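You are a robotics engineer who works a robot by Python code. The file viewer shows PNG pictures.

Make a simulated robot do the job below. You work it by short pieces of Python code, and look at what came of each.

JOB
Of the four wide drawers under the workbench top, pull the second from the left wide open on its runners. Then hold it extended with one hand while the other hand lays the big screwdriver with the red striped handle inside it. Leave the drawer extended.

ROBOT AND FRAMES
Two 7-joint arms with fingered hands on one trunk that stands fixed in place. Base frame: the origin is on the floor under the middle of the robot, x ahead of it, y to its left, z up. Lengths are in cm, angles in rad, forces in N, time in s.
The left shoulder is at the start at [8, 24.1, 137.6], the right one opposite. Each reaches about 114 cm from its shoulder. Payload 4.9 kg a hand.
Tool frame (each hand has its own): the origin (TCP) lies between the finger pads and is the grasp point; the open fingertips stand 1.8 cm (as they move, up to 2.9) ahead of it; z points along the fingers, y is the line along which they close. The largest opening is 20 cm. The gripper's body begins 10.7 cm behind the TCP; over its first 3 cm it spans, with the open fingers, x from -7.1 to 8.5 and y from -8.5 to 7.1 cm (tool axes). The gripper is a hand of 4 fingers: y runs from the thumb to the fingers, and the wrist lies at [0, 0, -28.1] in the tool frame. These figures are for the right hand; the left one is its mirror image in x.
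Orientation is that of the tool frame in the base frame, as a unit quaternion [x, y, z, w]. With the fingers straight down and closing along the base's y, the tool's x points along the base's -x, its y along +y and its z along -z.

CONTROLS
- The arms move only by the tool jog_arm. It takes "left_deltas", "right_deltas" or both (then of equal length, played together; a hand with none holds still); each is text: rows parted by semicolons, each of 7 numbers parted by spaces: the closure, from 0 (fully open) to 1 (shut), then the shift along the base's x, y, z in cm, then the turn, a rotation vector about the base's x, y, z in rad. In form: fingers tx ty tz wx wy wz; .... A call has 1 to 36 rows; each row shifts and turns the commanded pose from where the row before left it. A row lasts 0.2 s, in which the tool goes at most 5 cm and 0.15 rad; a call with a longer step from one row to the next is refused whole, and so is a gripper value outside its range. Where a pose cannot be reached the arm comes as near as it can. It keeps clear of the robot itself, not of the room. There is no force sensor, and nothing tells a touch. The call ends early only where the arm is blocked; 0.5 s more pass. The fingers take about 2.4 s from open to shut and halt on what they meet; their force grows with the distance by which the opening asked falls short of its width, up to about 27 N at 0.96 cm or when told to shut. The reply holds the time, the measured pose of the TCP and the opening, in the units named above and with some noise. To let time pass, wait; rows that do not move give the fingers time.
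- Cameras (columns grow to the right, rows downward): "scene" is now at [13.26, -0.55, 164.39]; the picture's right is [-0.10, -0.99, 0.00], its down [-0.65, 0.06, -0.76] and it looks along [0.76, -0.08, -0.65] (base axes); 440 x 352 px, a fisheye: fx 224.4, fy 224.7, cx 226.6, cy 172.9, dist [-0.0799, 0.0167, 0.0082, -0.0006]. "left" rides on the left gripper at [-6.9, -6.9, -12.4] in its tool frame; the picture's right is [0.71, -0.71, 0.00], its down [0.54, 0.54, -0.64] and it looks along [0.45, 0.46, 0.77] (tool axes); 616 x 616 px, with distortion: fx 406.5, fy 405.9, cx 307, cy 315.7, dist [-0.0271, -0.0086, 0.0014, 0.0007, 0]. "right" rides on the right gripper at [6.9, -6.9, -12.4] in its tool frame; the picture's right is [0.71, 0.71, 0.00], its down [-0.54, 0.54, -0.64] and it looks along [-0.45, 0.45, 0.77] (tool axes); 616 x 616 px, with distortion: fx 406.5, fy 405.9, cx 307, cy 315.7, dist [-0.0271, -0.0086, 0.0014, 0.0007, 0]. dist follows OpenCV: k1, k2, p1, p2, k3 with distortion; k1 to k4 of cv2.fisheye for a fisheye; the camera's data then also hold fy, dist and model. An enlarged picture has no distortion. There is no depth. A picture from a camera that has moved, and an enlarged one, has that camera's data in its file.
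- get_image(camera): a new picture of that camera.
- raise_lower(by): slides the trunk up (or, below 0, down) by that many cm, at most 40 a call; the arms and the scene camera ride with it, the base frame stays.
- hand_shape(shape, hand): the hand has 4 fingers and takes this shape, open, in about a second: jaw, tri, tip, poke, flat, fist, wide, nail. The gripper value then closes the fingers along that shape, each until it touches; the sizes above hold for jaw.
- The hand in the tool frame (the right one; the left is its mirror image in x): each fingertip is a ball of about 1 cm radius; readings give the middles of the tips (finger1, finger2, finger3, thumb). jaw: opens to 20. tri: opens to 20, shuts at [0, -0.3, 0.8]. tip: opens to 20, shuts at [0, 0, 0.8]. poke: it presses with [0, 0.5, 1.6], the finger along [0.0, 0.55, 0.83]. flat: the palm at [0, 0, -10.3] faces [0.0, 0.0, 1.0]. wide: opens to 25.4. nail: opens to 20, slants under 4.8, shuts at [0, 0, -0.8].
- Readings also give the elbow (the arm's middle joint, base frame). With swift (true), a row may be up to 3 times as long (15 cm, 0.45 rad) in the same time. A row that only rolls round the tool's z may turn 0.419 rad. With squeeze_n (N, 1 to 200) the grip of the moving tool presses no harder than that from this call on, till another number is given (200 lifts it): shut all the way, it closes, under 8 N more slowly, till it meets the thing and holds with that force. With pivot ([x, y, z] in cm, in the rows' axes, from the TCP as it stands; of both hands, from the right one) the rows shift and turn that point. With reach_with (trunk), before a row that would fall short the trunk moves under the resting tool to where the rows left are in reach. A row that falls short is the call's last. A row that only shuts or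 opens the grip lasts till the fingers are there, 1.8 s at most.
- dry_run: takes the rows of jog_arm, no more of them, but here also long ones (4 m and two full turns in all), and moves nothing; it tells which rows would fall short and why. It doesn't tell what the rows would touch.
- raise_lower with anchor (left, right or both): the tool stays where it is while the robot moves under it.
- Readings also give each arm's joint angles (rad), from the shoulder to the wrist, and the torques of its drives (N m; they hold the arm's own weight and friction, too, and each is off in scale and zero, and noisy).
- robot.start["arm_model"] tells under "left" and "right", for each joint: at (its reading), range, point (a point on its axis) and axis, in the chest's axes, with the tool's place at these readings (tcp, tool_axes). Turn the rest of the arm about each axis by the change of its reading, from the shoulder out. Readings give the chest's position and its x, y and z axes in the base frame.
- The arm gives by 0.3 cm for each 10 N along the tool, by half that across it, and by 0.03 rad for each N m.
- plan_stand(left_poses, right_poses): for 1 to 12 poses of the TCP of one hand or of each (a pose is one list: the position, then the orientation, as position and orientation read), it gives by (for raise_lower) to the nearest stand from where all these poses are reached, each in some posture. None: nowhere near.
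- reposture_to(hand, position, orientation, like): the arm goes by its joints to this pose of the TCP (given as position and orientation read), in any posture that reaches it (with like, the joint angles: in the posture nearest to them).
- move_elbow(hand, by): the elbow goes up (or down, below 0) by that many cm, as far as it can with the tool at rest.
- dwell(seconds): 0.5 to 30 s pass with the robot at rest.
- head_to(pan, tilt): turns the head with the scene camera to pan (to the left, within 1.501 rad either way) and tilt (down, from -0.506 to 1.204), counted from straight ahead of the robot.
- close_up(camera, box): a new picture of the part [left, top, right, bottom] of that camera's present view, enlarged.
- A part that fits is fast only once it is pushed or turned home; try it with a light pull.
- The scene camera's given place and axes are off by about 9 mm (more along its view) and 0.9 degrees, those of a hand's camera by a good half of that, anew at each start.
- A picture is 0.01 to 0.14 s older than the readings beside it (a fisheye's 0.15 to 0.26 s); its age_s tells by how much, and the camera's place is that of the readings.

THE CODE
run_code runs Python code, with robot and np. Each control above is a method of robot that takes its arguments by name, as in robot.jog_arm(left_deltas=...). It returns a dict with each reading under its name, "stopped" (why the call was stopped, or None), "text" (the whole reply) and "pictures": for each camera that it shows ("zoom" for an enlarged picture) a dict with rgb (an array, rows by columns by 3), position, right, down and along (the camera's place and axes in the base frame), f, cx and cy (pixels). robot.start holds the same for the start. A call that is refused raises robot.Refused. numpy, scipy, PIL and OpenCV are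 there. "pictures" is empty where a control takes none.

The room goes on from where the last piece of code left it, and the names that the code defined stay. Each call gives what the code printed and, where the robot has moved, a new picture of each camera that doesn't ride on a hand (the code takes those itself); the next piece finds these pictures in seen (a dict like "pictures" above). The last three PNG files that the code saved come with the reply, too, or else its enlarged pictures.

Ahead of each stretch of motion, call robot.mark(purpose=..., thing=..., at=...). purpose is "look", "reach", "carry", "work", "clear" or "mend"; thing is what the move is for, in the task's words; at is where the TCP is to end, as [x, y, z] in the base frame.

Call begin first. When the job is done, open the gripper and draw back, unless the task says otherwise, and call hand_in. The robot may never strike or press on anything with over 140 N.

Request:
begin()

```text
The code runs in /workdir/runs/start0.
time: 0.0
left_position: [46.44, 35.97, 108.98]
left_orientation: [-0.001, 1.0, -0.001, 0.0]
left_grip_width: 20.01
left_shape: jaw
left_fingertips: [[-11.03, 0.02, 0.8], [-0.05, 11.01, 0.76], [10.98, 0.04, 0.85], [0.04, -10.94, 0.78]]
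left_joint angles: [-1.775, -1.159, 1.784, 2.386, 1.417, -2.009, 2.51]
left_joint torques: [-1.35, -25.1, 16.42, 1.06, -0.24, -0.08, -0.07]
left_elbow: [20.2, 63.67, 120.38]
right_position: [67.79, -1.0, 110.78]
right_orientation: [-0.002, 1.0, -0.001, -0.001]
right_grip_width: 19.97
right_shape: jaw
right_fingertips: [[10.91, -0.06, 0.82], [0.04, 10.89, 0.8], [-10.84, 0.04, 0.81], [-0.01, -10.97, 0.78]]
right_joint angles: [0.344, 1.192, -1.134, 1.689, 1.203, -2.016, -0.396]
right_joint torques: [0.68, 28.39, 11.73, 5.87, 0.03, 0.11, -0.17]
right_elbow: [48.88, -34.51, 122.67]
trunk travel left (down, up): [-39.3, 44.7]
chest position: [0.72, 0.35, 137.54]
chest axes: [[1.0, 0.0004, -0.0051], [-0.0004, 1.0, -0.0024], [0.0051, 0.0024, 1.0]]
head pan, tilt: [-0.101, 0.702]
at 0 s; pictures: scene
```

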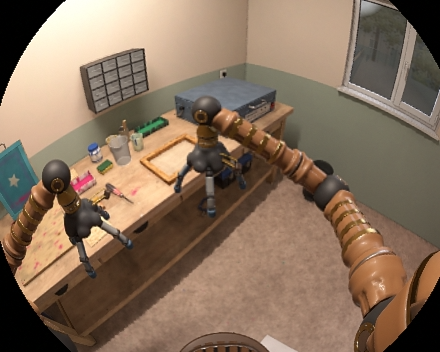

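```python
import json, cv2
from PIL import Image
print(robot.start.keys())
print(json.dumps(robot.start['arm_model'],default=str))
def save(p,name):
    Image.fromarray(np.asarray(p['rgb']).astype(np.uint8)).save(name)
def info(p):
    return {k:v for k,v in p.items() if k!='rgb'}
P={}
P['s0']=robot.start['pictures']['scene']
print(info(P['s0']))
r=robot.get_image(camera='left'); P['l0']=r['pictures']['left']; save(P['l0'],'l0.png'); print(info(P['l0']))
r=robot.get_image(camera='right'); P['r0']=r['pictures']['right']; save(P['r0'],'r0.png'); print(info(P['r0']))
r=robot.close_up(camera='scene',box=[0,130,220,350]); P['z0']=r['pictures']['zoom']; save(P['z0'],'z0.png'); print(info(P['z0']), P['z0']['rgb'].shape)
```

```text
dict_keys(['stopped', 'text', 'time', 'left_position', 'left_orientation', 'left_grip_width', 'left_shape', 'left_fingertips', 'left_joint angles', 'left_joint torques', 'left_elbow', 'right_position', 'right_orientation', 'right_grip_width', 'right_shape', 'right_fingertips', 'right_joint angles', 'right_joint torques', 'right_elbow', 'trunk travel left (down, up)', 'chest position', 'chest axes', 'head pan, tilt', 'pictures', 'arm_model'])
{"left": {"at": [-1.77483, -1.15855, 1.78408, 2.38569, 1.41791, -2.00818, 2.51048], "range": [[-1.8675, 1.8675], [-1.15192, 2.16421], [-2.56563, 2.56563], [0.03491, 2.56563], [-2.86234, 2.86234], [-2.00713, 2.00713], [-3.00197, 3.00197]], "point": [[7.24, 23.73, 11.13], [7.29, 23.76, 0.1], [9.81, 35.81, -5.24], [19.72, 63.45, -16.86], [30.2, 55.97, -11.77], [45.1, 35.4, 0.18], [45.17, 35.43, -6.82]], "axis": [[-0.0051, -0.0024, 1.0], [-0.9792, 0.2027, -0.0045], [-0.1878, -0.8982, 0.3975], [0.1325, -0.4242, -0.8958], [-0.531, 0.7328, -0.4255], [-0.807, -0.5905, -0.0098], [-0.0092, -0.004, 0.9999]], "slides": [false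, false, false, false, false, false, false], "tcp": [45.36, 35.51, -27.89], "tool_axes": [[-1.0, -0.0006, -0.0092], [-0.0006, 1.0, 0.004], [0.0092, 0.004, -0.9999]]}, "right": {"at": [0.34313, 1.19241, -1.13499, 1.68913, 1.20323, -2.0162, -0.39549], "range": [[-1.8675, 1.8675], [-1.15192, 2.16421], [-2.56563, 2.56563], [0.03491, 2.56563], [-2.86234, 2.86234], [-2.00713, 2.00713], [-3.00197, 3.00197]], "point": [[7.24, -24.45, 11.01], [7.29, -24.43, -0.02], [19.06, -28.61, -4.93], [48.37, -35.05, -14.73], [56.73, -24.96, -10.27], [66.36, -1.62, 2.0], [66.43, -1.6, -5.0]], "axis": [[0.0051, 0.0024, -1.0], [-0.3364, -0.9417, -0.004], [0.877, -0.3117, -0.3657], [0.169, -0.5123, 0.842], [0.3431, 0.8314, 0.437], [0.923, -0.3848, 0.0074], [0.0095, 0.0035, -0.9999]], "slides": [false, false, false, false, false, false, false], "tcp": [66.63, -1.52, -26.07], "tool_axes": [[-1.0, -0.0005, -0.0095], [-0.0005, 1.0, 0.0035], [0.0095, 0.0035, -0.9999]]}}
{'position': array([ 13.26,  -0.55, 164.39]), 'right': array([-0.1001, -0.995 ,  0.0029]), 'down': array([-0.6459,  0.0627, -0.7609]), 'along': array([ 0.7569, -0.0781, -0.6489]), 'f': 224.4, 'cx': 226.6, 'cy': 172.9, 'fy': 224.7, 'dist': array([-0.0799,  0.0167,  0.0082, -0.0006]), 'model': 'fisheye', 'age_s': 0.213}
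{'position': array([ 53.31,  29.14, 121.35]), 'right': array([-0.7067, -0.7075,  0.0018]), 'down': array([-0.5406,  0.5416,  0.6437]), 'along': array([-0.4564,  0.4539, -0.7652]), 'f': 406.5, 'cx': 307.0, 'cy': 315.7, 'fy': 405.9, 'dist': array([-0.0271, -0.0086,  0.0014,  0.0007,  0.    ]), 'model': 'radial', 'age_s': 0.043}
{'position': array([ 60.79,  -7.86, 123.15]), 'right': array([-0.7075,  0.7067, -0.0022]), 'down': array([0.5413, 0.5439, 0.6413]), 'along': array([ 0.4544,  0.4525, -0.7673]), 'f': 406.5, 'cx': 307.0, 'cy': 315.7, 'fy': 405.9, 'dist': array([-0.0271, -0.0086,  0.0014,  0.0007,  0.    ]), 'model': 'radial', 'age_s': 0.037}
{'position': array([ 13.26,  -0.55, 164.39]), 'right': array([-0.1001, -0.995 ,  0.0029]), 'down': array([-0.6459,  0.0627, -0.7609]), 'along': array([ 0.7569, -0.0781, -0.6489]), 'f': 175.8, 'cx': 376.9, 'cy': 62.8, 'age_s': 0.213} (440, 440, 3)
at 0 s; pictures: l0.png, r0.png, z0.png
```

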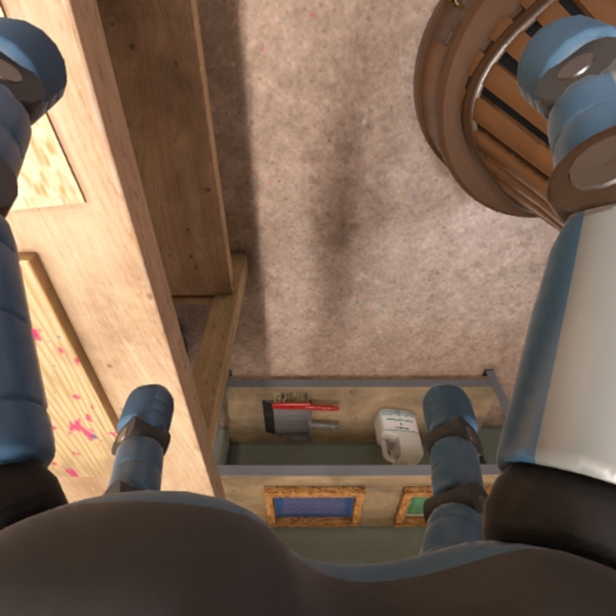

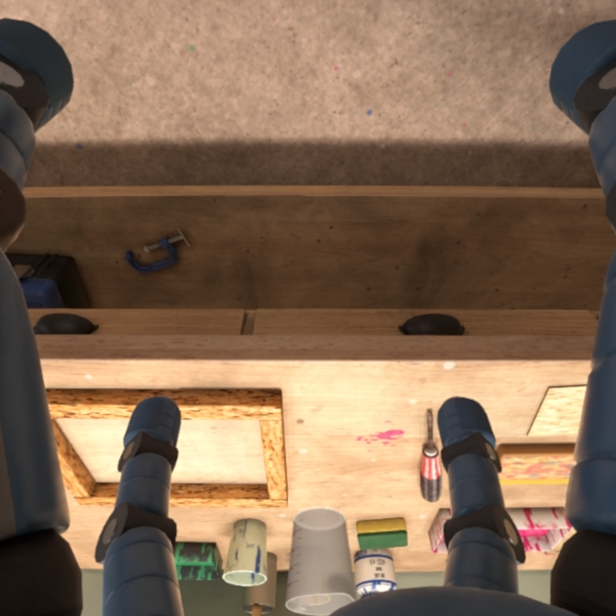

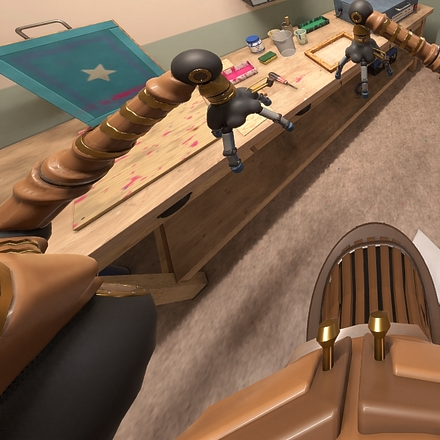

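```python
def zoom(cam,box,key):
    r=robot.close_up(camera=cam,box=box); p=r['pictures']['zoom']; P[key]=p; 
    im=Image.fromarray(np.asarray(p['rgb']).astype(np.uint8))
    im.save(key+'.png'); print(key,info(p),p['rgb'].shape); return p
zoom('scene',[70,160,150,240],'z1')
zoom('right',[380,290,500,410],'z2')
zoom('right',[370,395,490,515],'z3')
```

```text
z1 {'position': array([ 13.26,  -0.55, 164.39]), 'right': array([-0.1001, -0.995 ,  0.0029]), 'down': array([-0.6459,  0.0627, -0.7609]), 'along': array([ 0.7569, -0.0781, -0.6489]), 'f': 768.6, 'cx': 716.0, 'cy': 94.5, 'age_s': 0.213} (440, 440, 3)
z2 {'position': array([ 60.79,  -7.86, 123.15]), 'right': array([-0.7075,  0.7067, -0.0022]), 'down': array([0.5413, 0.5439, 0.6413]), 'along': array([ 0.4544,  0.4525, -0.7673]), 'f': 2065.2, 'cx': -371.1, 'cy': 132.7, 'age_s': 0.037} (616, 616, 3)
z3 {'position': array([ 60.79,  -7.86, 123.15]), 'right': array([-0.7075,  0.7067, -0.0022]), 'down': array([0.5413, 0.5439, 0.6413]), 'along': array([ 0.4544,  0.4525, -0.7673]), 'f': 2046.0, 'cx': -316.8, 'cy': -399.9, 'age_s': 0.037} (616, 616, 3)
at 0 s; pictures: z1.png, z2.png, z3.png
```

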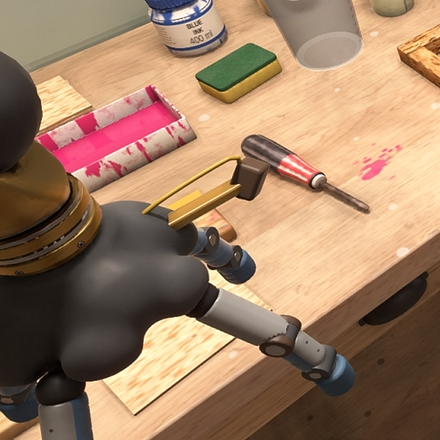

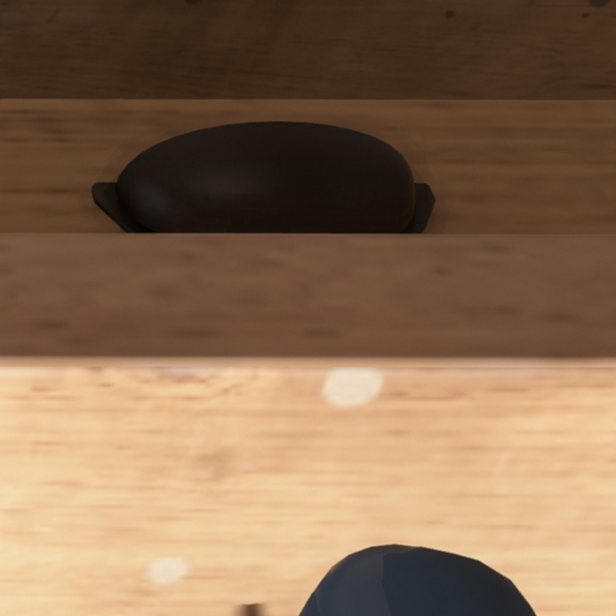

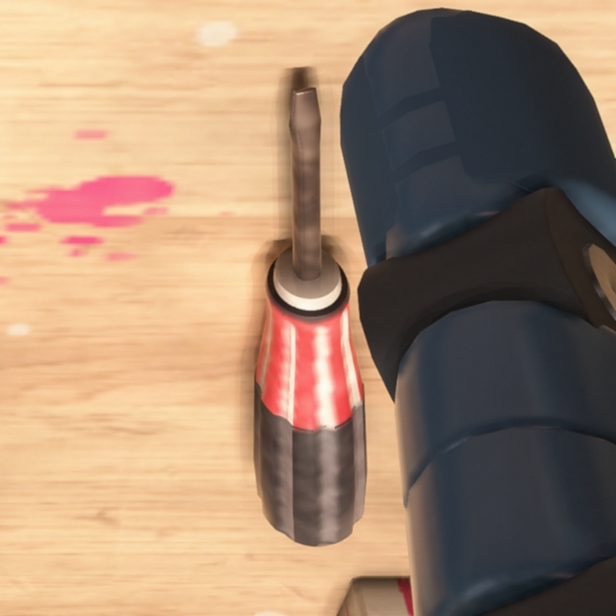

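```python
def ray(p,u,v):
    f=p['f']; fy=p.get('fy',f)
    K=np.array([[f,0,p['cx']],[0,fy,p['cy']],[0,0,1.]])
    pt=np.array([[[u,v]]],float)
    if p.get('model')=='fisheye':
        x,y=cv2.fisheye.undistortPoints(pt,K,np.array(p['dist'],float))[0,0]
    elif p.get('model')=='radial':
        x,y=cv2.undistortPoints(pt,K,np.array(p['dist'],float))[0,0]
    else:
        x,y=(u-p['cx'])/f,(v-p['cy'])/fy
    d=x*np.array(p['right'])+y*np.array(p['down'])+np.array(p['along'])
    return np.array(p['position'],float),d/np.linalg.norm(d)
def proj(p,X):
    X=np.atleast_2d(X)-np.array(p['position'])
    c=np.stack([X@p['right'],X@p['down'],X@p['along']],1)
    f=p['f']; fy=p.get('fy',f)
    K=np.array([[f,0,p['cx']],[0,fy,p['cy']],[0,0,1.]])
    if p.get('model')=='fisheye':
        return cv2.fisheye.projectPoints(c[None],np.zeros(3),np.zeros(3),K,np.array(p['dist'],float))[0][0]
    d=np.array(p['dist'],float) if p.get('model')=='radial' else np.zeros(5)
    return cv2.projectPoints(c,np.zeros(3),np.zeros(3),K,d)[0][:,0]
def tri(*obs):
    A=np.zeros((3,3));b=np.zeros(3);R=[]
    for k,u,v in obs:
        o,d=ray(P[k],u,v);M=np.eye(3)-np.outer(d,d);A+=M;b+=M@o;R.append((o,M))
    X=np.linalg.solve(A,b)
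    return X.round(2),[round(float(np.linalg.norm(M@(X-o))),2) for o,M in R]
def onz(k,u,v,z):
    o,d=ray(P[k],u,v);return o+d*(z-o[2])/d[2]
print('tip',tri(('z1',368,210),('z3',305,90)))
print('ferrule',tri(('z1',323,184),('z3',307,278)))
print('end',tri(('z1',244,143),('z3',312,530)))
print('spot',tri(('z1',401,251),('z2',353,386)))
print('pink',tri(('z1',369,174),('z3',125,190)))
print('pull',tri(('z1',398,308),('z2',268,150)))
zoom('scene',[120,70,320,270],'z4')
zoom('scene',[10,230,110,330],'z5')
zoom('scene',[115,205,165,255],'z6')
```

```text
tip (array([81.61, 36.51, 89.48]), [0.56, 0.56])
ferrule (array([86.21, 43.15, 90.16]), [0.49, 0.49])
end (array([94.73, 55.91, 90.45]), [0.56, 0.56])
spot (array([74.99, 31.12, 88.83]), [0.7, 0.7])
pink (array([88.98, 38.44, 88.35]), [0.71, 0.71])
pull (array([76.35, 35.11, 75.52]), [0.72, 0.72])
z4 {'position': array([ 13.26,  -0.55, 164.39]), 'right': array([-0.1001, -0.995 ,  0.0029]), 'down': array([-0.6459,  0.0627, -0.7609]), 'along': array([ 0.7569, -0.0781, -0.6489]), 'f': 403.8, 'cx': 237.4, 'cy': 227.5, 'age_s': 0.213} (440, 440, 3)
z5 {'position': array([ 13.26,  -0.55, 164.39]), 'right': array([-0.1001, -0.995 ,  0.0029]), 'down': array([-0.6459,  0.0627, -0.7609]), 'along': array([ 0.7569, -0.0781, -0.6489]), 'f': 238.1, 'cx': 510.4, 'cy': -70.7, 'age_s': 0.213} (440, 440, 3)
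z6 {'position': array([ 13.26,  -0.55, 164.39]), 'right': array([-0.1001, -0.995 ,  0.0029]), 'down': array([-0.6459,  0.0627, -0.7609]), 'along': array([ 0.7569, -0.0781, -0.6489]), 'f': 1425.2, 'cx': 847.3, 'cy': -197.8, 'age_s': 0.213} (440, 440, 3)
at 0 s; pictures: z4.png, z5.png, z6.png
```

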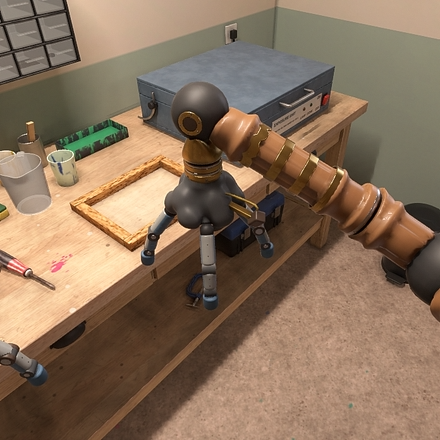

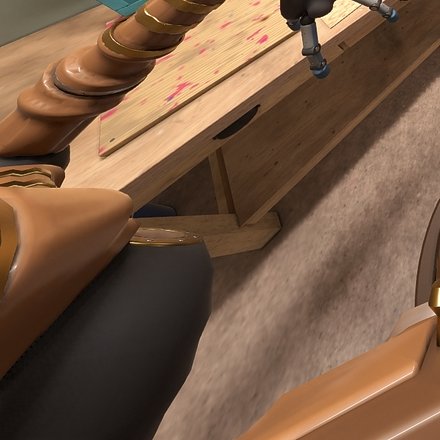

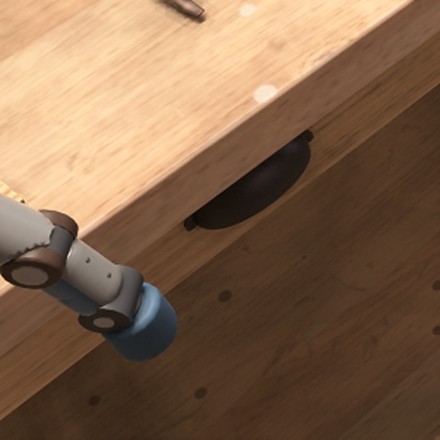

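```python
np.set_printoptions(precision=2,suppress=True,linewidth=150)
for z in (88.5,):
    e=[onz('r0',u,v,z) for u,v in [(45,358),(300,360),(585,360)]]
    print(e)
    e2=[onz('l0',u,v,z) for u,v in [(68,0),(150,290),(213,490)]]
    print(e2)
    e3=[onz('z6',u,v,z) for u,v in [(0,290),(412,0)]]
    print(e3)
    for ee in (e,e2,e3):
        d=ee[-1]-ee[0]; print(np.degrees(np.arctan2(d[1],d[0])))
a=np.array([1,-1,0])/2**.5; n=np.array([1,1,0])/2**.5
def B(X): return np.array([X@a,X@n,X[2]])
print([B(x) for x in e+e2+e3])
print('pull1',B(onz('z5',238,126,76)),'pull2',B(onz('z6',252,190,76)),B(onz('r0',432,325,76)),'pull3',B(onz('r0',65,325,76)))
print('gap12',B(onz('z5',344,46,76)),'gap23',B(onz('r0',248,322,76)))
print('leftleg',B(onz('z5',275,228,5)),B(onz('l0',240,256,5)), 'right end',B(onz('z4',368,99,88.5)))
zoom('right',[0,270,130,400],'z7')
zoom('right',[190,270,320,400],'z8')
zoom('scene',[215,120,305,210],'z9')
```

```text
[array([109.11,  -5.51,  88.5 ]), array([86.91, 16.97, 88.5 ]), array([61.95, 41.88, 88.5 ])]
[array([63.92, 40.56, 88.5 ]), array([47.31, 57.39, 88.5 ]), array([17.93, 86.56, 88.5 ])]
[array([62.85, 44.01, 88.5 ]), array([83.37, 23.01, 88.5 ])]
134.86341655409913
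134.9911335389767
-45.66374150455929
[array([81.05, 73.26, 88.5 ]), array([49.46, 73.46, 88.5 ]), array([14.19, 73.42, 88.5 ]), array([16.51, 73.88, 88.5 ]), array([-7.13, 74.03, 88.5 ]), array([-48.53,  73.89,  88.5 ]), array([13.33, 75.56, 88.5 ]), array([42.68, 75.22, 88.5 ])]
pull1 [-28.01  79.74  76.  ] pull2 [29.34 80.27 76.  ] [29.34 78.65 76.  ] pull3 [86.44 78.78 76.  ]
gap12 [ 1.36 79.69 76.  ] gap23 [57.67 78.11 76.  ]
leftleg [-56.1   81.25   5.  ] [-54.71  80.39   5.  ] right end [188.27  76.45  88.5 ]
z7 {'position': array([ 60.79,  -7.86, 123.15]), 'right': array([-0.71,  0.71, -0.  ]), 'down': array([0.54, 0.54, 0.64]), 'along': array([ 0.45,  0.45, -0.77]), 'f': 1844.7, 'cx': 1424.5, 'cy': 219.8, 'age_s': 0.037} (616, 616, 3)
z8 {'position': array([ 60.79,  -7.86, 123.15]), 'right': array([-0.71,  0.71, -0.  ]), 'down': array([0.54, 0.54, 0.64]), 'along': array([ 0.45,  0.45, -0.77]), 'f': 1917.9, 'cx': 554.4, 'cy': 216.7, 'age_s': 0.037} (616, 616, 3)
z9 {'position': array([ 13.26,  -0.55, 164.39]), 'right': array([-0.1 , -0.99,  0.  ]), 'down': array([-0.65,  0.06, -0.76]), 'along': array([ 0.76, -0.08, -0.65]), 'f': 1021.5, 'cx': 53.9, 'cy': 259.8, 'age_s': 0.213} (440, 440, 3)
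at 0 s; pictures: z7.png, z8.png, z9.png
```

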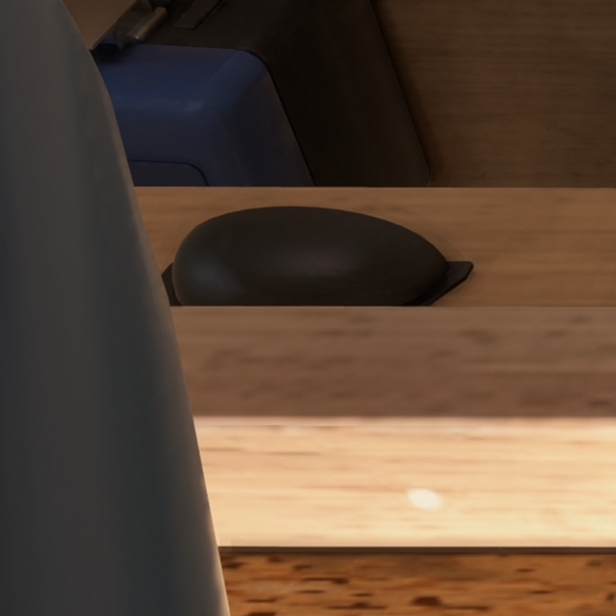

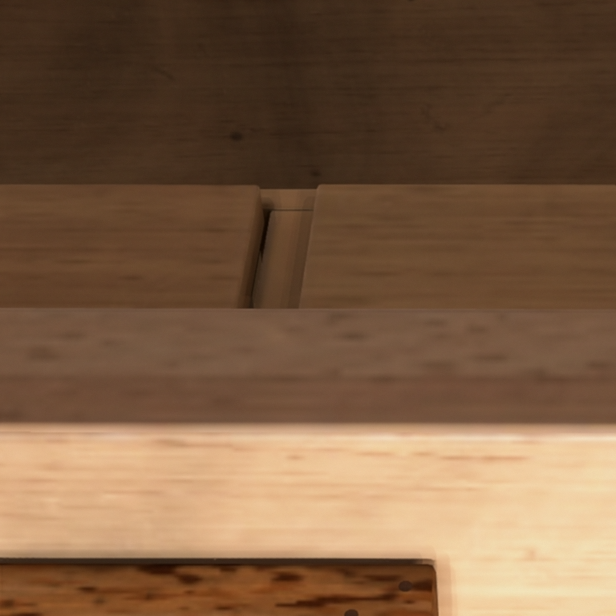

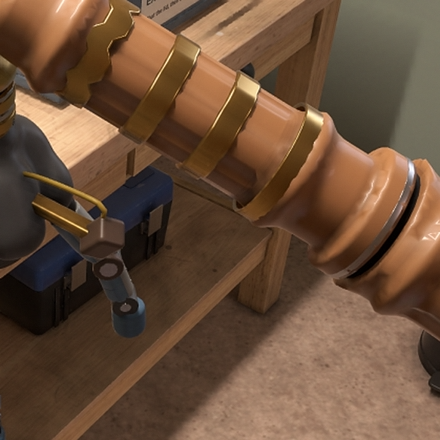

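```python
def triB(*o):
    X,r=tri(*o); return B(X),r
def onn(k,u,v,nn):
    o,d=ray(P[k],u,v);return B(o+d*(nn-o@n)/(d@n))
print('flangeR',triB(('z2',94,184),('z6',313,138)))
print('flangeL',triB(('z2',432,184),('z6',187,230)))
print('top upper/lower',onn('z2',300,360,73.6),onn('z2',300,234,73.6), onn('l0',100,0,73.9),onn('z6',187,222,75.3))
for nn in (77,78,79,80,81):
    print(nn,'drawer bottom',onn('z2',300,99,nn),'flange',onn('z2',94,184,nn),onn('z2',432,184,nn))
    zf=onn('z2',94,184,nn)[2]; print('   lip',B(onz('z2',275,122,zf)), 'cup sides',B(onz('z2',117,184,zf)),B(onz('z2',414,184,zf)))
im=P['z2']['rgb'].astype(float); Image.fromarray((255*np.clip(im/255*1.5,0,1)**0.5).astype(np.uint8)).save('z2b.png')
im=P['z6']['rgb'].astype(float); Image.fromarray((255*np.clip(im/255*1.5,0,1)**0.5).astype(np.uint8)).resize((880,880)).save('z6b.png')
print(robot.start['text'])
```

```text
flangeR (array([34.53, 79.5 , 76.35]), [0.74, 0.74])
flangeL (array([24.31, 79.44, 76.52]), [0.82, 0.82])
top upper/lower [32.4  73.6  88.38] [31.29 73.6  83.9 ] [16.33 73.9  83.24] [23.6  75.3  83.55]
77 drawer bottom [28.17 77.   74.14] flange [35.12 77.   78.08] [25.31 77.   78.06]
   lip [30.34 74.65 78.08] cup sides [34.45 77.   78.08] [25.84 76.98 78.08]
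78 drawer bottom [27.66 78.   72.9 ] flange [34.78 78.   76.94] [24.72 78.   76.92]
   lip [29.88 75.59 76.94] cup sides [34.1  78.   76.94] [25.27 77.98 76.94]
79 drawer bottom [27.14 79.   71.66] flange [34.44 79.   75.81] [24.13 79.   75.78]
   lip [29.42 76.53 75.81] cup sides [33.74 79.   75.81] [24.7  78.98 75.81]
80 drawer bottom [26.63 80.   70.42] flange [34.1  80.   74.67] [23.55 80.   74.64]
   lip [28.96 77.48 74.67] cup sides [33.39 80.   74.67] [24.12 79.98 74.67]
81 drawer bottom [26.11 81.   69.19] flange [33.77 81.   73.53] [22.96 81.   73.5 ]
   lip [28.5  78.42 73.53] cup sides [33.03 81.   73.53] [23.55 80.97 73.53]
time: 0.0
left_position: [46.44, 35.97, 108.98]
left_orientation: [-0.001, 1.0, -0.001, 0.0]
left_grip_width: 20.01
left_shape: jaw
left_fingertips: [[-11.03, 0.02, 0.8], [-0.05, 11.01, 0.76], [10.98, 0.04, 0.85], [0.04, -10.94, 0.78]]
left_joint angles: [-1.775, -1.159, 1.784, 2.386, 1.417, -2.009, 2.51]
left_joint torques: [-1.35, -25.1, 16.42, 1.06, -0.24, -0.08, -0.07]
left_elbow: [20.2, 63.67, 120.38]
right_position: [67.79, -1.0, 110.78]
right_orientation: [-0.002, 1.0, -0.001, -0.001]
right_grip_width: 19.97
right_shape: jaw
right_fingertips: [[10.91, -0.06, 0.82], [0.04, 10.89, 0.8], [-10.84, 0.04, 0.81], [-0.01, -10.97, 0.78]]
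right_joint angles: [0.344, 1.192, -1.134, 1.689, 1.203, -2.016, -0.396]
right_joint torques: [0.68, 28.39, 11.73, 5.87, 0.03, 0.11, -0.17]
right_elbow: [48.88, -34.51, 122.67]
trunk travel left (down, up): [-39.3, 44.7]
chest position: [0.72, 0.35, 137.54]
chest axes: [[1.0, 0.0004, -0.0051], [-0.0004, 1.0, -0.0024], [0.0051, 0.0024, 1.0]]
head pan, tilt: [-0.101, 0.702]
at 0 s; pictures: z2b.png, z6b.png
```

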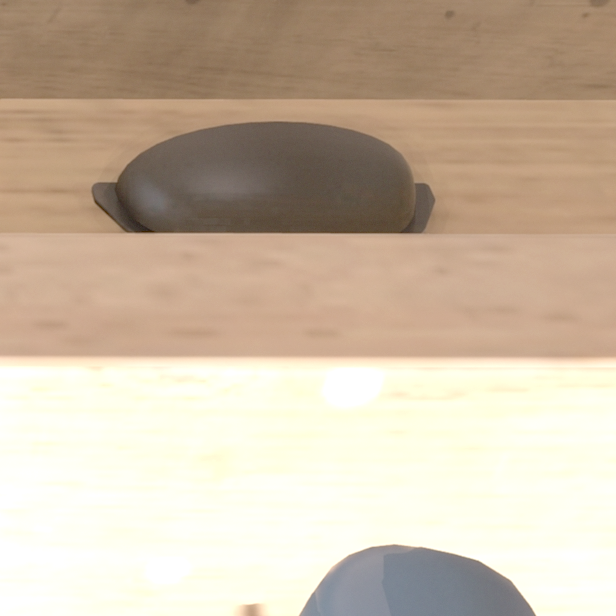

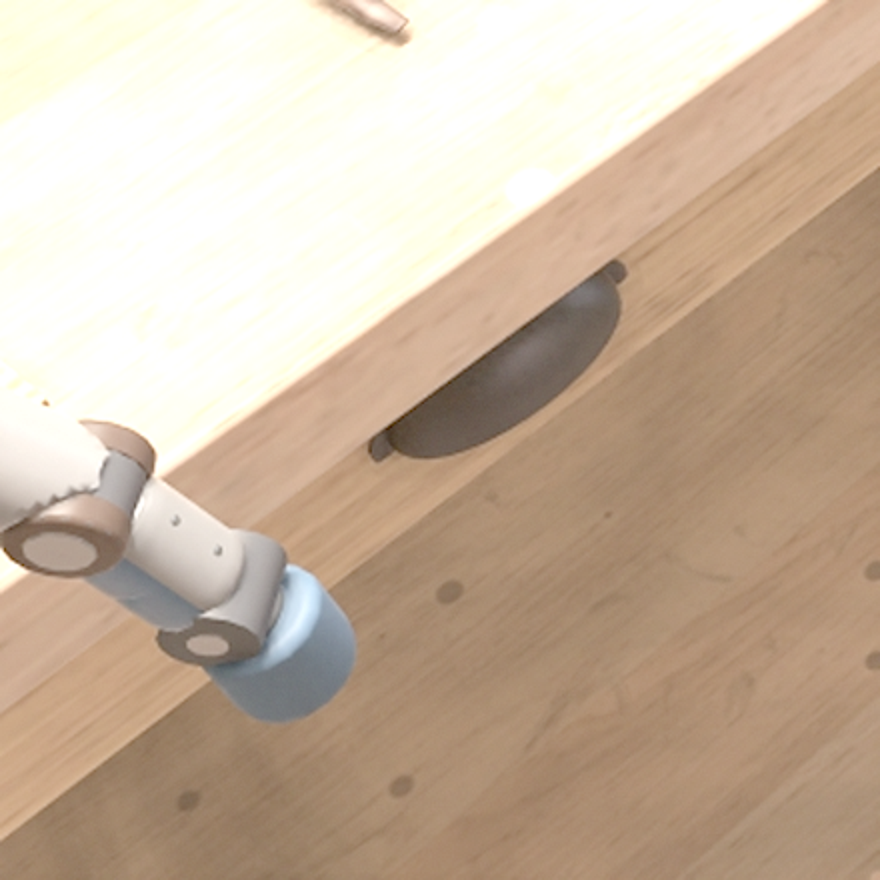

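```python
from scipy.spatial.transform import Rotation as Rot, Slerp
from scipy.optimize import least_squares
AM=robot.start['arm_model']
up=np.array([0,0,1.])
def W(b): b=np.asarray(b,float); return b[0]*a+b[1]*n+b[2]*up
def fk(h,q,chest):
    m=AM[h]; R=np.eye(3); t=np.zeros(3); pts=[]
    for i in range(7):
        p=np.array(m['point'][i]); ax=np.array(m['axis'][i]); ax=ax/np.linalg.norm(ax)
        pts.append(R@p+t+chest)
        Ri=Rot.from_rotvec(ax*(q[i]-m['at'][i])).as_matrix()
        t=R@(p-Ri@p)+t; R=R@Ri
    return R@np.array(m['tcp'])+t+chest, R@np.array(m['tool_axes']).T, pts
def ik(h,X,Rm,chest,q0,w=0.3,qref=None):
    rg=np.array(AM[h]['range']); q0=np.clip(q0,rg[:,0]+1e-3,rg[:,1]-1e-3); qref=q0 if qref is None else qref
    def f(q):
        x,r,_=fk(h,q,chest)
        return np.r_[x-X,30*Rot.from_matrix(r@Rm.T).as_rotvec(),w*(q-qref)]
    s=least_squares(f,q0,bounds=(rg[:,0],rg[:,1]),max_nfev=40)
    return s.x,np.linalg.norm(s.fun[:6])
def Rpull(t,yaw=0):
    t=np.radians(t); z=n*np.cos(t)+up*np.sin(t); y=up*np.cos(t)-n*np.sin(t)
    return Rot.from_rotvec(up*np.radians(yaw)).as_matrix()@np.stack([np.cross(y,z),y,z],1)
qR=np.array(robot.start['right_joint angles']); qL=np.array(robot.start['left_joint angles'])
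for dz in (-15,-25,-35):
    ch=np.array([0.72,0.35,137.54+dz])
    for t in (0,15,30):
        q=np.array([0.3,0.5,-0.8,1.3,0.5,0.5,0.]); print('dz',dz,'tilt',t)
        for nn in (77,57,42,32):
            q,e=ik('right',W([29.4,nn,77]),Rpull(t),ch,q)
            print('   ',nn,q,round(e,2),'elbow',fk('right',q,ch)[2][3])
def pose(X,Rm): return list(map(float,X))+list(map(float,Rot.from_matrix(Rm).as_quat()))
for t in (0,15,30):
    print(t,robot.plan_stand(right_poses=[pose(W([29.4,nn,77]),Rpull(t)) for nn in (77,57,42,34)])['text'])
```

```text
dz -15 tilt 0
    77 [-0.37  0.38 -0.45  1.19  0.39  0.03 -0.22] 0.02 elbow [ 26.07 -15.04  82.41]
    57 [-0.48 -0.11 -0.12  1.76  1.11 -0.2  -1.11] 0.04 elbow [  7.15 -23.97  77.62]
    42 [-0.48 -0.44 -0.03  2.03  1.48 -0.28 -1.49] 0.01 elbow [ -5.52 -31.02  80.27]
    32 [-0.35 -0.66 -0.01  2.14  1.75 -0.44 -1.77] 0.01 elbow [-14.63 -32.29  84.62]
dz -15 tilt 15
    77 [-0.26  0.51 -0.82  0.89  0.59  0.56 -0.21] 0.01 elbow [ 30.88 -14.73  85.02]
    57 [-0.27 -0.08 -0.33  1.55 -0.51  0.4   0.5 ] 0.03 elbow [  8.27 -22.58  77.64]
    42 [-0.41 -0.4  -0.08  1.82 -0.67  0.5   0.66] 0.0 elbow [ -4.32 -29.06  79.63]
    32 [-0.41 -0.6   0.01  1.94 -0.66  0.62  0.67] 0.0 elbow [-11.81 -32.83  83.19]
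dz -15 tilt 30
    77 [-0.59  0.75 -0.76  0.2   0.63  1.16  0.01] 0.99 elbow [33.67 -3.47 91.97]
    57 [-0.19  0.04 -0.47  1.26 -0.14  0.81  0.18] 0.02 elbow [ 13.19 -21.12  78.01]
    42 [-0.27 -0.3  -0.18  1.57 -0.42  0.87  0.41] 0.0 elbow [ -0.94 -25.77  78.55]
    32 [-0.32 -0.49 -0.06  1.7  -0.46  0.96  0.47] 0.0 elbow [ -8.45 -29.17  81.05]
dz -25 tilt 0
    77 [-0.32  0.38 -0.49  1.43  0.03 -0.21  0.15] 0.02 elbow [ 26.64 -15.77  72.51]
    57 [-0.35 -0.09 -0.25  1.98  0.52 -0.38 -0.51] 0.02 elbow [  7.82 -23.04  67.62]
    42 [-0.55 -0.43  0.01  2.26  0.77 -0.36 -0.73] 0.01 elbow [ -4.53 -31.84  70.1 ]
    32 [-0.78 -0.71  0.19  2.39  0.92 -0.19 -0.79] 0.01 elbow [ -9.67 -42.8   75.73]
dz -25 tilt 15
    77 [-0.23  0.43 -0.68  1.23  0.59  0.27 -0.33] 0.01 elbow [ 28.64 -16.43  73.37]
    57 [-0.58 -0.09 -0.05  1.8  -0.93  0.2   0.96] 0.08 elbow [  8.23 -23.75  67.61]
    42 [-0.56 -0.42  0.02  2.08 -0.92  0.29  0.97] 0.0 elbow [ -4.12 -31.84  69.98]
    32 [-0.48 -0.65  0.04  2.21 -0.85  0.43  0.91] 0.0 elbow [-12.98 -35.06  74.37]
dz -25 tilt 30
    77 [-0.29  0.57 -0.82  0.89  0.58  0.78 -0.18] 0.01 elbow [ 32.76 -13.48  76.58]
    57 [-0.1  -0.03 -0.52  1.57 -0.28  0.56  0.31] 0.02 elbow [ 10.43 -21.68  67.74]
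    42 [-0.26 -0.36 -0.19  1.87 -0.55  0.66  0.57] 0.01 elbow [ -3.53 -26.34  69.18]
    32 [-0.3  -0.57 -0.07  2.   -0.57  0.77  0.62] 0.0 elbow [-11.47 -29.83  72.47]
dz -35 tilt 0
    77 [-0.22  0.47 -0.62  1.6  -0.01 -0.43  0.27] 0.01 elbow [ 30.19 -16.57  64.2 ]
    57 [-0.12 -0.01 -0.5   2.15  0.3  -0.6  -0.25] 0.01 elbow [ 11.25 -21.61  57.8 ]
    42 [-0.22 -0.36 -0.24  2.46  0.58 -0.66 -0.57] 0.01 elbow [ -3.85 -25.64  59.24]
    32 [-0.36 -0.62  0.    2.57  0.94 -0.55 -0.85] 1.57 elbow [-12.95 -32.    63.6 ]
dz -35 tilt 15
    77 [-0.    0.56 -1.03  1.45  1.71  0.27 -1.28] 0.05 elbow [ 33.84 -20.34  65.98]
    57 [ 0.26 -0.08 -0.84  2.01  1.01 -0.25 -1.  ] 0.02 elbow [  8.29 -20.79  57.73]
    42 [ 0.15 -0.47 -0.47  2.31  1.35 -0.55 -1.4 ] 0.01 elbow [ -8.13 -19.56  60.86]
    32 [ 0.13 -0.69 -0.26  2.45  1.57 -0.73 -1.56] 0.0 elbow [-16.96 -19.62  65.46]
dz -35 tilt 30
    77 [-0.22  0.52 -0.76  1.2   0.6   0.51 -0.29] 0.0 elbow [ 31.94 -15.68  65.46]
    57 [-0.13 -0.02 -0.49  1.81 -0.45  0.33  0.5 ] 0.03 elbow [ 10.5  -21.69  57.74]
    42 [-0.35 -0.36 -0.15  2.11 -0.72  0.44  0.77] 0.01 elbow [ -3.29 -27.45  59.19]
    32 [-0.35 -0.59 -0.05  2.26 -0.7   0.57  0.8 ] 0.0 elbow [-12.11 -31.21  63.01]
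0 by: -30.0
15 by: -30.0
30 by: -30.0
at 0 s; pictures: scene
```

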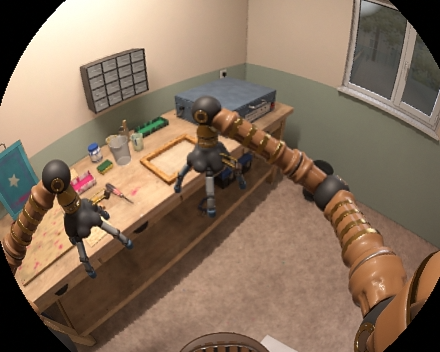

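```python
def Rpick(t,yaw=0,flip=1):
    t=np.radians(t); z=-up*np.cos(t)+n*np.sin(t); y=-a*flip
    return Rot.from_rotvec(up*np.radians(yaw)).as_matrix()@np.stack([np.cross(y,z),y,z],1)
print(B(np.array([94.73,55.91,90.45])),B(np.array([86.21,43.15,90.16])),B(np.array([81.61,36.51,89.48])))
for t in (0,15,30):
  for yaw in (0,15):
    print(t,yaw,[robot.plan_stand(right_poses=[pose(W([29.4,nn,77]),Rpull(t,yaw))])['text'] for nn in (77,57,42,34)])
for t in (0,15,25,35):
    print('L',t,[robot.plan_stand(left_poses=[pose(W(X),Rpick(t,yaw))])['text'] for X,yaw in (([29,98,90],11),([25,60,76],11),([25,58,76],-45))])
for dz in (-20,-30):
    ch=np.array([0.72,0.35,137.54+dz])
    for t in (15,25,35):
        q=qL.copy(); print('dz',dz,'tilt',t)
        for X,yaw in (([15,75,103],30),([29,95,100],11),([29,98,90],11),([25,60,95],11),([25,60,76],11)):
            q,e=ik('left',W(X),Rpick(t,yaw),ch,q)
            print('   ',X,q,round(e,2),'elbow',B(fk('left',q,ch)[2][3]))
zoom('right',[340,380,600,616],'z10')
zoom('scene',[60,130,180,250],'z11')
```

```text
[ 27.45 106.52  90.45] [30.45 91.47 90.16] [31.89 83.52 89.48]
0 0 ['by: -30.0', 'by: -10.0', 'by: 0.0', 'by: 0.0']
0 15 ['by: -30.0', 'by: -10.0', 'by: 0.0', 'by: 0.0']
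15 0 ['by: -30.0', 'by: -20.0', 'by: -10.0', 'by: -10.0']
15 15 ['by: -30.0', 'by: -20.0', 'by: -10.0', 'by: -10.0']
30 0 ['by: -30.0', 'by: -30.0', 'by: -20.0', 'by: -10.0']
30 15 ['by: -30.0', 'by: -30.0', 'by: -20.0', 'by: -10.0']
L 0 ['by: None', 'by: 0.0', 'by: 0.0']
L 15 ['by: -10.0', 'by: 0.0', 'by: 0.0']
L 25 ['by: -20.0', 'by: 0.0', 'by: 0.0']
L 35 ['by: -20.0', 'by: 0.0', 'by: 0.0']
dz -20 tilt 15
    [15, 75, 103] [-1.87 -1.15  2.1   2.04  1.09 -2.01  3.  ] 15.04 elbow [-27.77  61.3  101.52]
    [29, 95, 100] [-1.87 -1.15  1.92  1.88  0.93 -1.51  2.89] 20.06 elbow [-27.37  61.22 100.93]
    [29, 98, 90] [-1.87 -1.15  1.79  1.77  0.9  -1.38  2.88] 18.6 elbow [-27.13  61.1  100.44]
    [25, 60, 95] [-1.87 -0.78  1.87  2.43  0.77 -2.01  3.  ] 15.97 elbow [-23.03  53.32  86.9 ]
    [25, 60, 76] [-1.87 -0.49  1.6   2.27  0.3  -2.01  3.  ] 7.49 elbow [-17.65  43.67  78.41]
dz -20 tilt 25
    [15, 75, 103] [-1.87 -1.15  2.04  2.13  0.91 -2.01  3.  ] 15.19 elbow [-27.63  61.28 101.34]
    [29, 95, 100] [-1.87 -1.15  1.88  1.94  0.77 -1.49  2.9 ] 18.92 elbow [-27.28  61.18 100.76]
    [29, 98, 90] [-1.87 -1.15  1.74  1.82  0.73 -1.36  2.92] 17.51 elbow [-27.06  61.05 100.26]
    [25, 60, 95] [-1.87 -0.75  1.75  2.5   0.5  -2.01  3.  ] 15.54 elbow [-22.29  52.21  85.57]
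    [25, 60, 76] [-1.87 -0.24  1.57  2.29 -0.2  -2.01  2.74] 6.66 elbow [-12.71  34.41  74.3 ]
dz -20 tilt 35
    [15, 75, 103] [-1.87 -1.09  1.97  2.24  0.64 -2.01  3.  ] 15.19 elbow [-26.97  60.35  98.72]
    [29, 95, 100] [-1.87 -1.15  1.82  1.98  0.6  -1.48  2.91] 17.87 elbow [-27.18  61.13 100.56]
    [29, 98, 90] [-1.87 -1.15  1.69  1.86  0.56 -1.35  2.96] 16.58 elbow [-26.99  60.99 100.06]
    [25, 60, 95] [-1.87 -0.73  1.61  2.55  0.2  -2.01  3.  ] 15.02 elbow [-21.69  51.22  84.49]
    [25, 60, 76] [-1.22  0.3   1.06  2.14 -0.83 -1.84  2.26] 0.01 elbow [ 3.94 19.92 75.51]
dz -30 tilt 15
    [15, 75, 103] [-1.87 -1.15  2.24  2.1   1.11 -2.01  3.  ] 18.5 elbow [-28.16  61.32  91.97]
    [29, 95, 100] [-1.87 -1.15  2.06  1.94  0.95 -1.57  2.86] 23.44 elbow [-27.67  61.29  91.39]
    [29, 98, 90] [-1.87 -1.15  1.93  1.84  0.92 -1.47  2.85] 20.93 elbow [-27.38  61.22  90.94]
    [25, 60, 95] [-1.87 -1.15  2.04  2.31  1.26 -1.89  3.  ] 19.45 elbow [-27.62  61.28  91.32]
    [25, 60, 76] [-1.87 -0.62  1.72  2.38  0.51 -2.01  3.  ] 11.91 elbow [-20.12  48.2   71.71]
dz -30 tilt 25
    [15, 75, 103] [-1.87 -1.15  2.19  2.2   0.93 -2.01  3.  ] 18.34 elbow [-28.    61.32  91.81]
    [29, 95, 100] [-1.87 -1.15  2.01  1.99  0.79 -1.55  2.84] 22.15 elbow [-27.56  61.27  91.24]
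    [29, 98, 90] [-1.87 -1.15  1.88  1.89  0.76 -1.45  2.86] 19.68 elbow [-27.29  61.19  90.78]
    [25, 60, 95] [-1.87 -1.1   2.    2.45  1.01 -1.95  3.  ] 19.56 elbow [-27.07  60.41  88.92]
    [25, 60, 76] [-1.87 -0.6   1.6   2.42  0.24 -2.01  3.  ] 11.41 elbow [-19.48  47.09  70.79]
dz -30 tilt 35
    [15, 75, 103] [-1.87 -1.15  2.11  2.28  0.73 -2.01  3.  ] 18.07 elbow [-27.8   61.31  91.57]
    [29, 95, 100] [-1.87 -1.15  1.96  2.04  0.62 -1.53  2.84] 20.88 elbow [-27.45  61.24  91.06]
    [29, 98, 90] [-1.87 -1.15  1.83  1.93  0.59 -1.43  2.88] 18.52 elbow [-27.19  61.14  90.59]
    [25, 60, 95] [-1.87 -1.    1.89  2.57  0.68 -2.01  3.  ] 19.2 elbow [-25.9   58.59  84.85]
    [25, 60, 76] [-1.04  0.48  0.89  2.22 -1.01 -1.93  2.03] 0.02 elbow [11.82 20.23 69.26]
z10 {'position': array([ 60.79,  -7.86, 123.15]), 'right': array([-0.71,  0.71, -0.  ]), 'down': array([0.54, 0.54, 0.64]), 'along': array([ 0.45,  0.45, -0.77]), 'f': 921.8, 'cx': -75.0, 'cy': -119.4, 'age_s': 0.037} (616, 616, 3)
z11 {'position': array([ 13.26,  -0.55, 164.39]), 'right': array([-0.1 , -0.99,  0.  ]), 'down': array([-0.65,  0.06, -0.76]), 'along': array([ 0.76, -0.08, -0.65]), 'f': 525.0, 'cx': 551.1, 'cy': 159.8, 'age_s': 0.213} (440, 440, 3)
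at 0 s; pictures: scene, z10.png, z11.png
```

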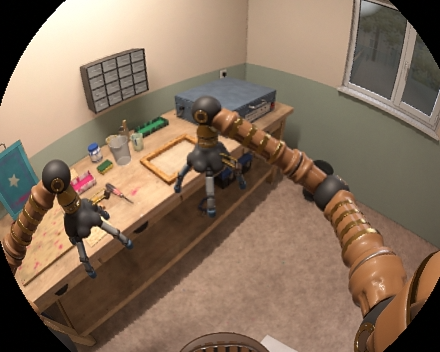

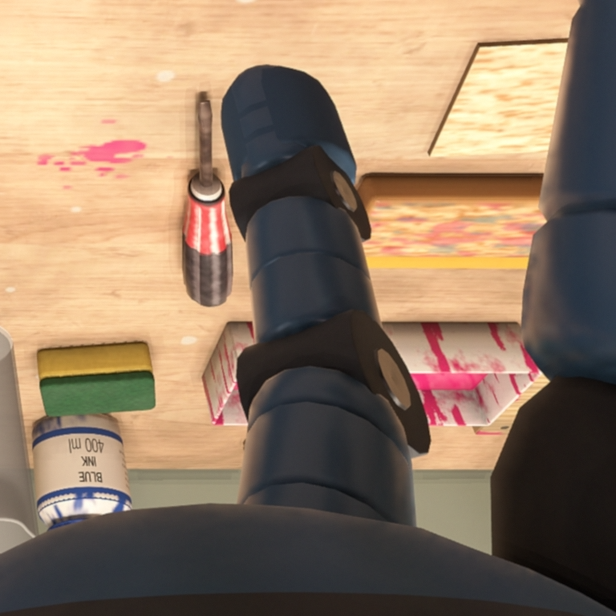

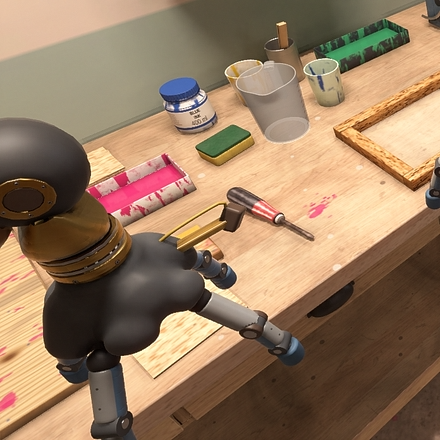

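```python
qLn=np.array([0.6,1.3,-1.3,1.6,1.3,-1.6,0.5])
for dz in (0,-15,-25):
    ch=np.array([0.72,0.35,137.54+dz])
    for t in (15,25,35):
      for flip in (1,):
        q=qLn.copy(); print('dz',dz,'tilt',t)
        for X,yaw in (([22,85,108],11),([29,95,100],11),([29,98,90],11),([25,62,95],11),([25,60,76],11)):
            q,e=ik('left',W(X),Rpick(t,yaw,flip),ch,q)
            print('   ',X,q,round(e,2),'elbow',B(fk('left',q,ch)[2][3]))
state=robot.start
def cur(h,r=None):
    r=r or state
    return np.array(r[h+'_position'],float),Rot.from_quat(r[h+'_orientation']).as_matrix()
def row(g,dX,dR): return ' '.join('%.4f'%v for v in [g,*dX,*Rot.from_matrix(dR).as_rotvec()])
X0,R0=cur('left')
print(robot.dry_run(left_deltas=row(0,W([22,85,108])-X0,Rpick(25,11)@R0.T))['text'])
X0,R0=cur('right')
print(robot.dry_run(right_deltas=row(0,W([29.4,62,97])-X0,Rpull(15)@R0.T))['text'])
```

```text
dz 0 tilt 15
    [22, 85, 108] [ 0.87  1.06 -1.05  1.62  0.74 -2.01  2.89] 0.01 elbow [-11.26  63.   117.79]
    [29, 95, 100] [ 0.66  1.14 -1.05  1.08  0.69 -1.68  2.74] 0.0 elbow [ -2.71  63.57 121.11]
    [29, 98, 90] [ 0.58  1.11 -1.07  0.79  0.67 -1.45  2.66] 0.0 elbow [  0.58  62.11 119.69]
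    [25, 62, 95] [ 1.01  0.57 -1.31  2.07  0.37 -2.01  3.  ] 4.46 elbow [-12.9   48.29 100.75]
    [25, 60, 76] [ 1.1   0.39 -1.52  1.82  0.14 -1.8   3.  ] 0.0 elbow [-12.64  40.49  96.41]
dz 0 tilt 25
    [22, 85, 108] [-0.04  0.69  0.3   1.73 -0.54 -2.01  2.  ] 0.03 elbow [ 11.2   45.14 105.95]
    [29, 95, 100] [ 0.    0.83  0.31  1.23 -0.51 -1.67  2.15] 0.0 elbow [ 13.03  49.11 110.72]
    [29, 98, 90] [ 0.05  0.83  0.31  0.98 -0.5  -1.44  2.22] 0.0 elbow [ 11.69  50.1  110.53]
    [25, 62, 95] [-0.72  0.28  0.64  2.09 -0.61 -2.01  2.29] 0.02 elbow [ 4.16 26.4  95.66]
    [25, 60, 76] [-0.78  0.04  0.6   1.84 -0.42 -1.68  2.65] 0.0 elbow [-6.2  25.29 93.1 ]
dz 0 tilt 35
    [22, 85, 108] [ 0.41  0.62 -0.38  1.82 -0.29 -2.01  2.32] 0.03 elbow [  0.89  49.41 103.67]
    [29, 95, 100] [ 0.34  0.75 -0.35  1.33 -0.24 -1.68  2.44] 0.0 elbow [  4.29  52.39 107.78]
    [29, 98, 90] [ 0.34  0.74 -0.36  1.1  -0.25 -1.44  2.51] 0.0 elbow [  4.17  52.01 107.35]
    [25, 62, 95] [ 0.12  0.18 -0.41  2.1  -0.56 -2.01  2.52] 0.01 elbow [-2.66 31.3  94.42]
    [25, 60, 76] [ 0.12 -0.01 -0.41  1.82 -0.58 -1.6   2.75] 0.0 elbow [-7.96 24.54 92.89]
dz -15 tilt 15
    [22, 85, 108] [ 0.9   1.41 -1.11  1.57  1.11 -2.01  3.  ] 0.69 elbow [-12.71  67.31 117.49]
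    [29, 95, 100] [ 0.71  1.42 -1.19  1.11  1.   -1.76  2.82] 0.0 elbow [ -4.    66.72 117.51]
    [29, 98, 90] [ 0.67  1.33 -1.24  0.96  0.94 -1.6   2.76] 0.0 elbow [ -2.47  65.78 113.52]
    [25, 62, 95] [ 1.01  0.84 -1.19  2.15  0.75 -2.01  3.  ] 11.15 elbow [-15.27  57.23  94.16]
    [25, 60, 76] [ 1.02  0.49 -1.36  2.06  0.27 -2.01  3.  ] 3.05 elbow [-12.37  45.    83.66]
dz -15 tilt 25
    [22, 85, 108] [ 0.91  1.37 -1.13  1.69  0.94 -2.01  3.  ] 1.47 elbow [-13.21  67.06 115.74]
    [29, 95, 100] [ 0.74  1.37 -1.21  1.27  0.82 -1.76  2.9 ] 0.0 elbow [ -5.34  66.62 115.33]
    [29, 98, 90] [ 0.72  1.28 -1.27  1.14  0.76 -1.6   2.86] 0.0 elbow [ -4.4   65.58 111.18]
    [25, 62, 95] [ 1.03  0.78 -1.29  2.26  0.47 -2.01  3.  ] 11.11 elbow [-15.32  55.02  91.69]
    [25, 60, 76] [ 1.03  0.45 -1.46  2.09  0.03 -2.01  3.  ] 2.62 elbow [-12.06  43.35  82.75]
dz -15 tilt 35
    [22, 85, 108] [ 0.92  1.33 -1.17  1.8   0.74 -2.01  3.  ] 1.99 elbow [-13.66  66.68 113.74]
    [29, 95, 100] [ 0.76  1.32 -1.24  1.4   0.64 -1.77  2.95] 0.0 elbow [ -6.12  66.3  113.14]
    [29, 98, 90] [ 0.74  1.23 -1.31  1.27  0.56 -1.6   2.95] 0.0 elbow [ -5.52  65.1  108.98]
    [25, 62, 95] [ 1.04  0.72 -1.41  2.32  0.17 -2.01  3.  ] 10.79 elbow [-15.02  53.    89.68]
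    [25, 60, 76] [ 0.74  0.21 -1.14  2.08 -0.45 -2.01  2.73] 0.03 elbow [-7.01 33.85 79.35]
dz -25 tilt 15
    [22, 85, 108] [ 0.89  1.62 -1.12  1.47  1.3  -2.01  3.  ] 0.75 elbow [-12.34  67.4  117.04]
    [29, 95, 100] [ 0.69  1.6  -1.24  1.04  1.17 -1.8   2.81] 0.0 elbow [ -3.42  66.83 115.41]
    [29, 98, 90] [ 0.68  1.49 -1.3   0.96  1.11 -1.66  2.77] 0.0 elbow [ -2.73  66.74 110.55]
    [25, 62, 95] [ 0.97  1.16 -1.09  2.05  1.12 -2.01  3.  ] 14.18 elbow [-15.39  64.49  96.64]
    [25, 60, 76] [ 1.05  0.62 -1.31  2.18  0.46 -2.01  3.  ] 8.09 elbow [-14.35  49.73  76.88]
dz -25 tilt 25
    [22, 85, 108] [ 0.9   1.59 -1.12  1.59  1.14 -2.01  3.  ] 1.76 elbow [-12.9   67.5  115.61]
    [29, 95, 100] [ 0.73  1.56 -1.24  1.22  1.   -1.8   2.9 ] 0.0 elbow [ -5.04  67.17 113.53]
    [29, 98, 90] [ 0.73  1.45 -1.31  1.15  0.93 -1.66  2.88] 0.0 elbow [ -4.76  66.95 108.57]
    [25, 62, 95] [ 1.    1.07 -1.14  2.21  0.85 -2.01  3.  ] 14.54 elbow [-16.13  62.7   92.74]
    [25, 60, 76] [ 1.06  0.57 -1.43  2.23  0.18 -2.01  3.  ] 7.79 elbow [-14.08  47.7   75.42]
dz -25 tilt 35
    [22, 85, 108] [ 0.92  1.55 -1.14  1.72  0.96 -2.01  3.  ] 2.54 elbow [-13.51  67.56 113.78]
    [29, 95, 100] [ 0.75  1.51 -1.26  1.36  0.82 -1.81  2.96] 0.0 elbow [ -5.99  67.29 111.52]
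    [29, 98, 90] [ 0.75  1.41 -1.34  1.29  0.74 -1.66  2.96] 0.0 elbow [ -5.95  66.88 106.54]
    [25, 62, 95] [ 1.02  0.98 -1.24  2.33  0.54 -2.01  3.  ] 14.55 elbow [-16.39  60.65  89.13]
    [25, 60, 76] [-0.8   0.28  0.58  2.19 -0.81 -2.01  2.26] 0.05 elbow [ 4.54 24.98 70.7 ]
left hand would fall short: row 1 (row 1: joint 1, 2, 6 at its end (1 is at the shoulder); short by 22.1 cm and 0.768 rad; another posture of the arm reaches the last pose; with reach_with the robot looks for a place from which the rows are in reach)
left fingertips at the last pose, as now bent (base frame): [[81.4, 53.0, 112.1], [66.7, 50.9, 107.4], [70.2, 36.5, 102.8], [84.9, 38.6, 107.4]]
every row is in reach
right fingertips at the last pose, as now bent (base frame): [[57.3, 31.2, 97.3], [63.1, 21.5, 107.8], [72.7, 15.8, 97.3], [67.0, 25.5, 86.7]]
at 0 s; pictures: scene
```

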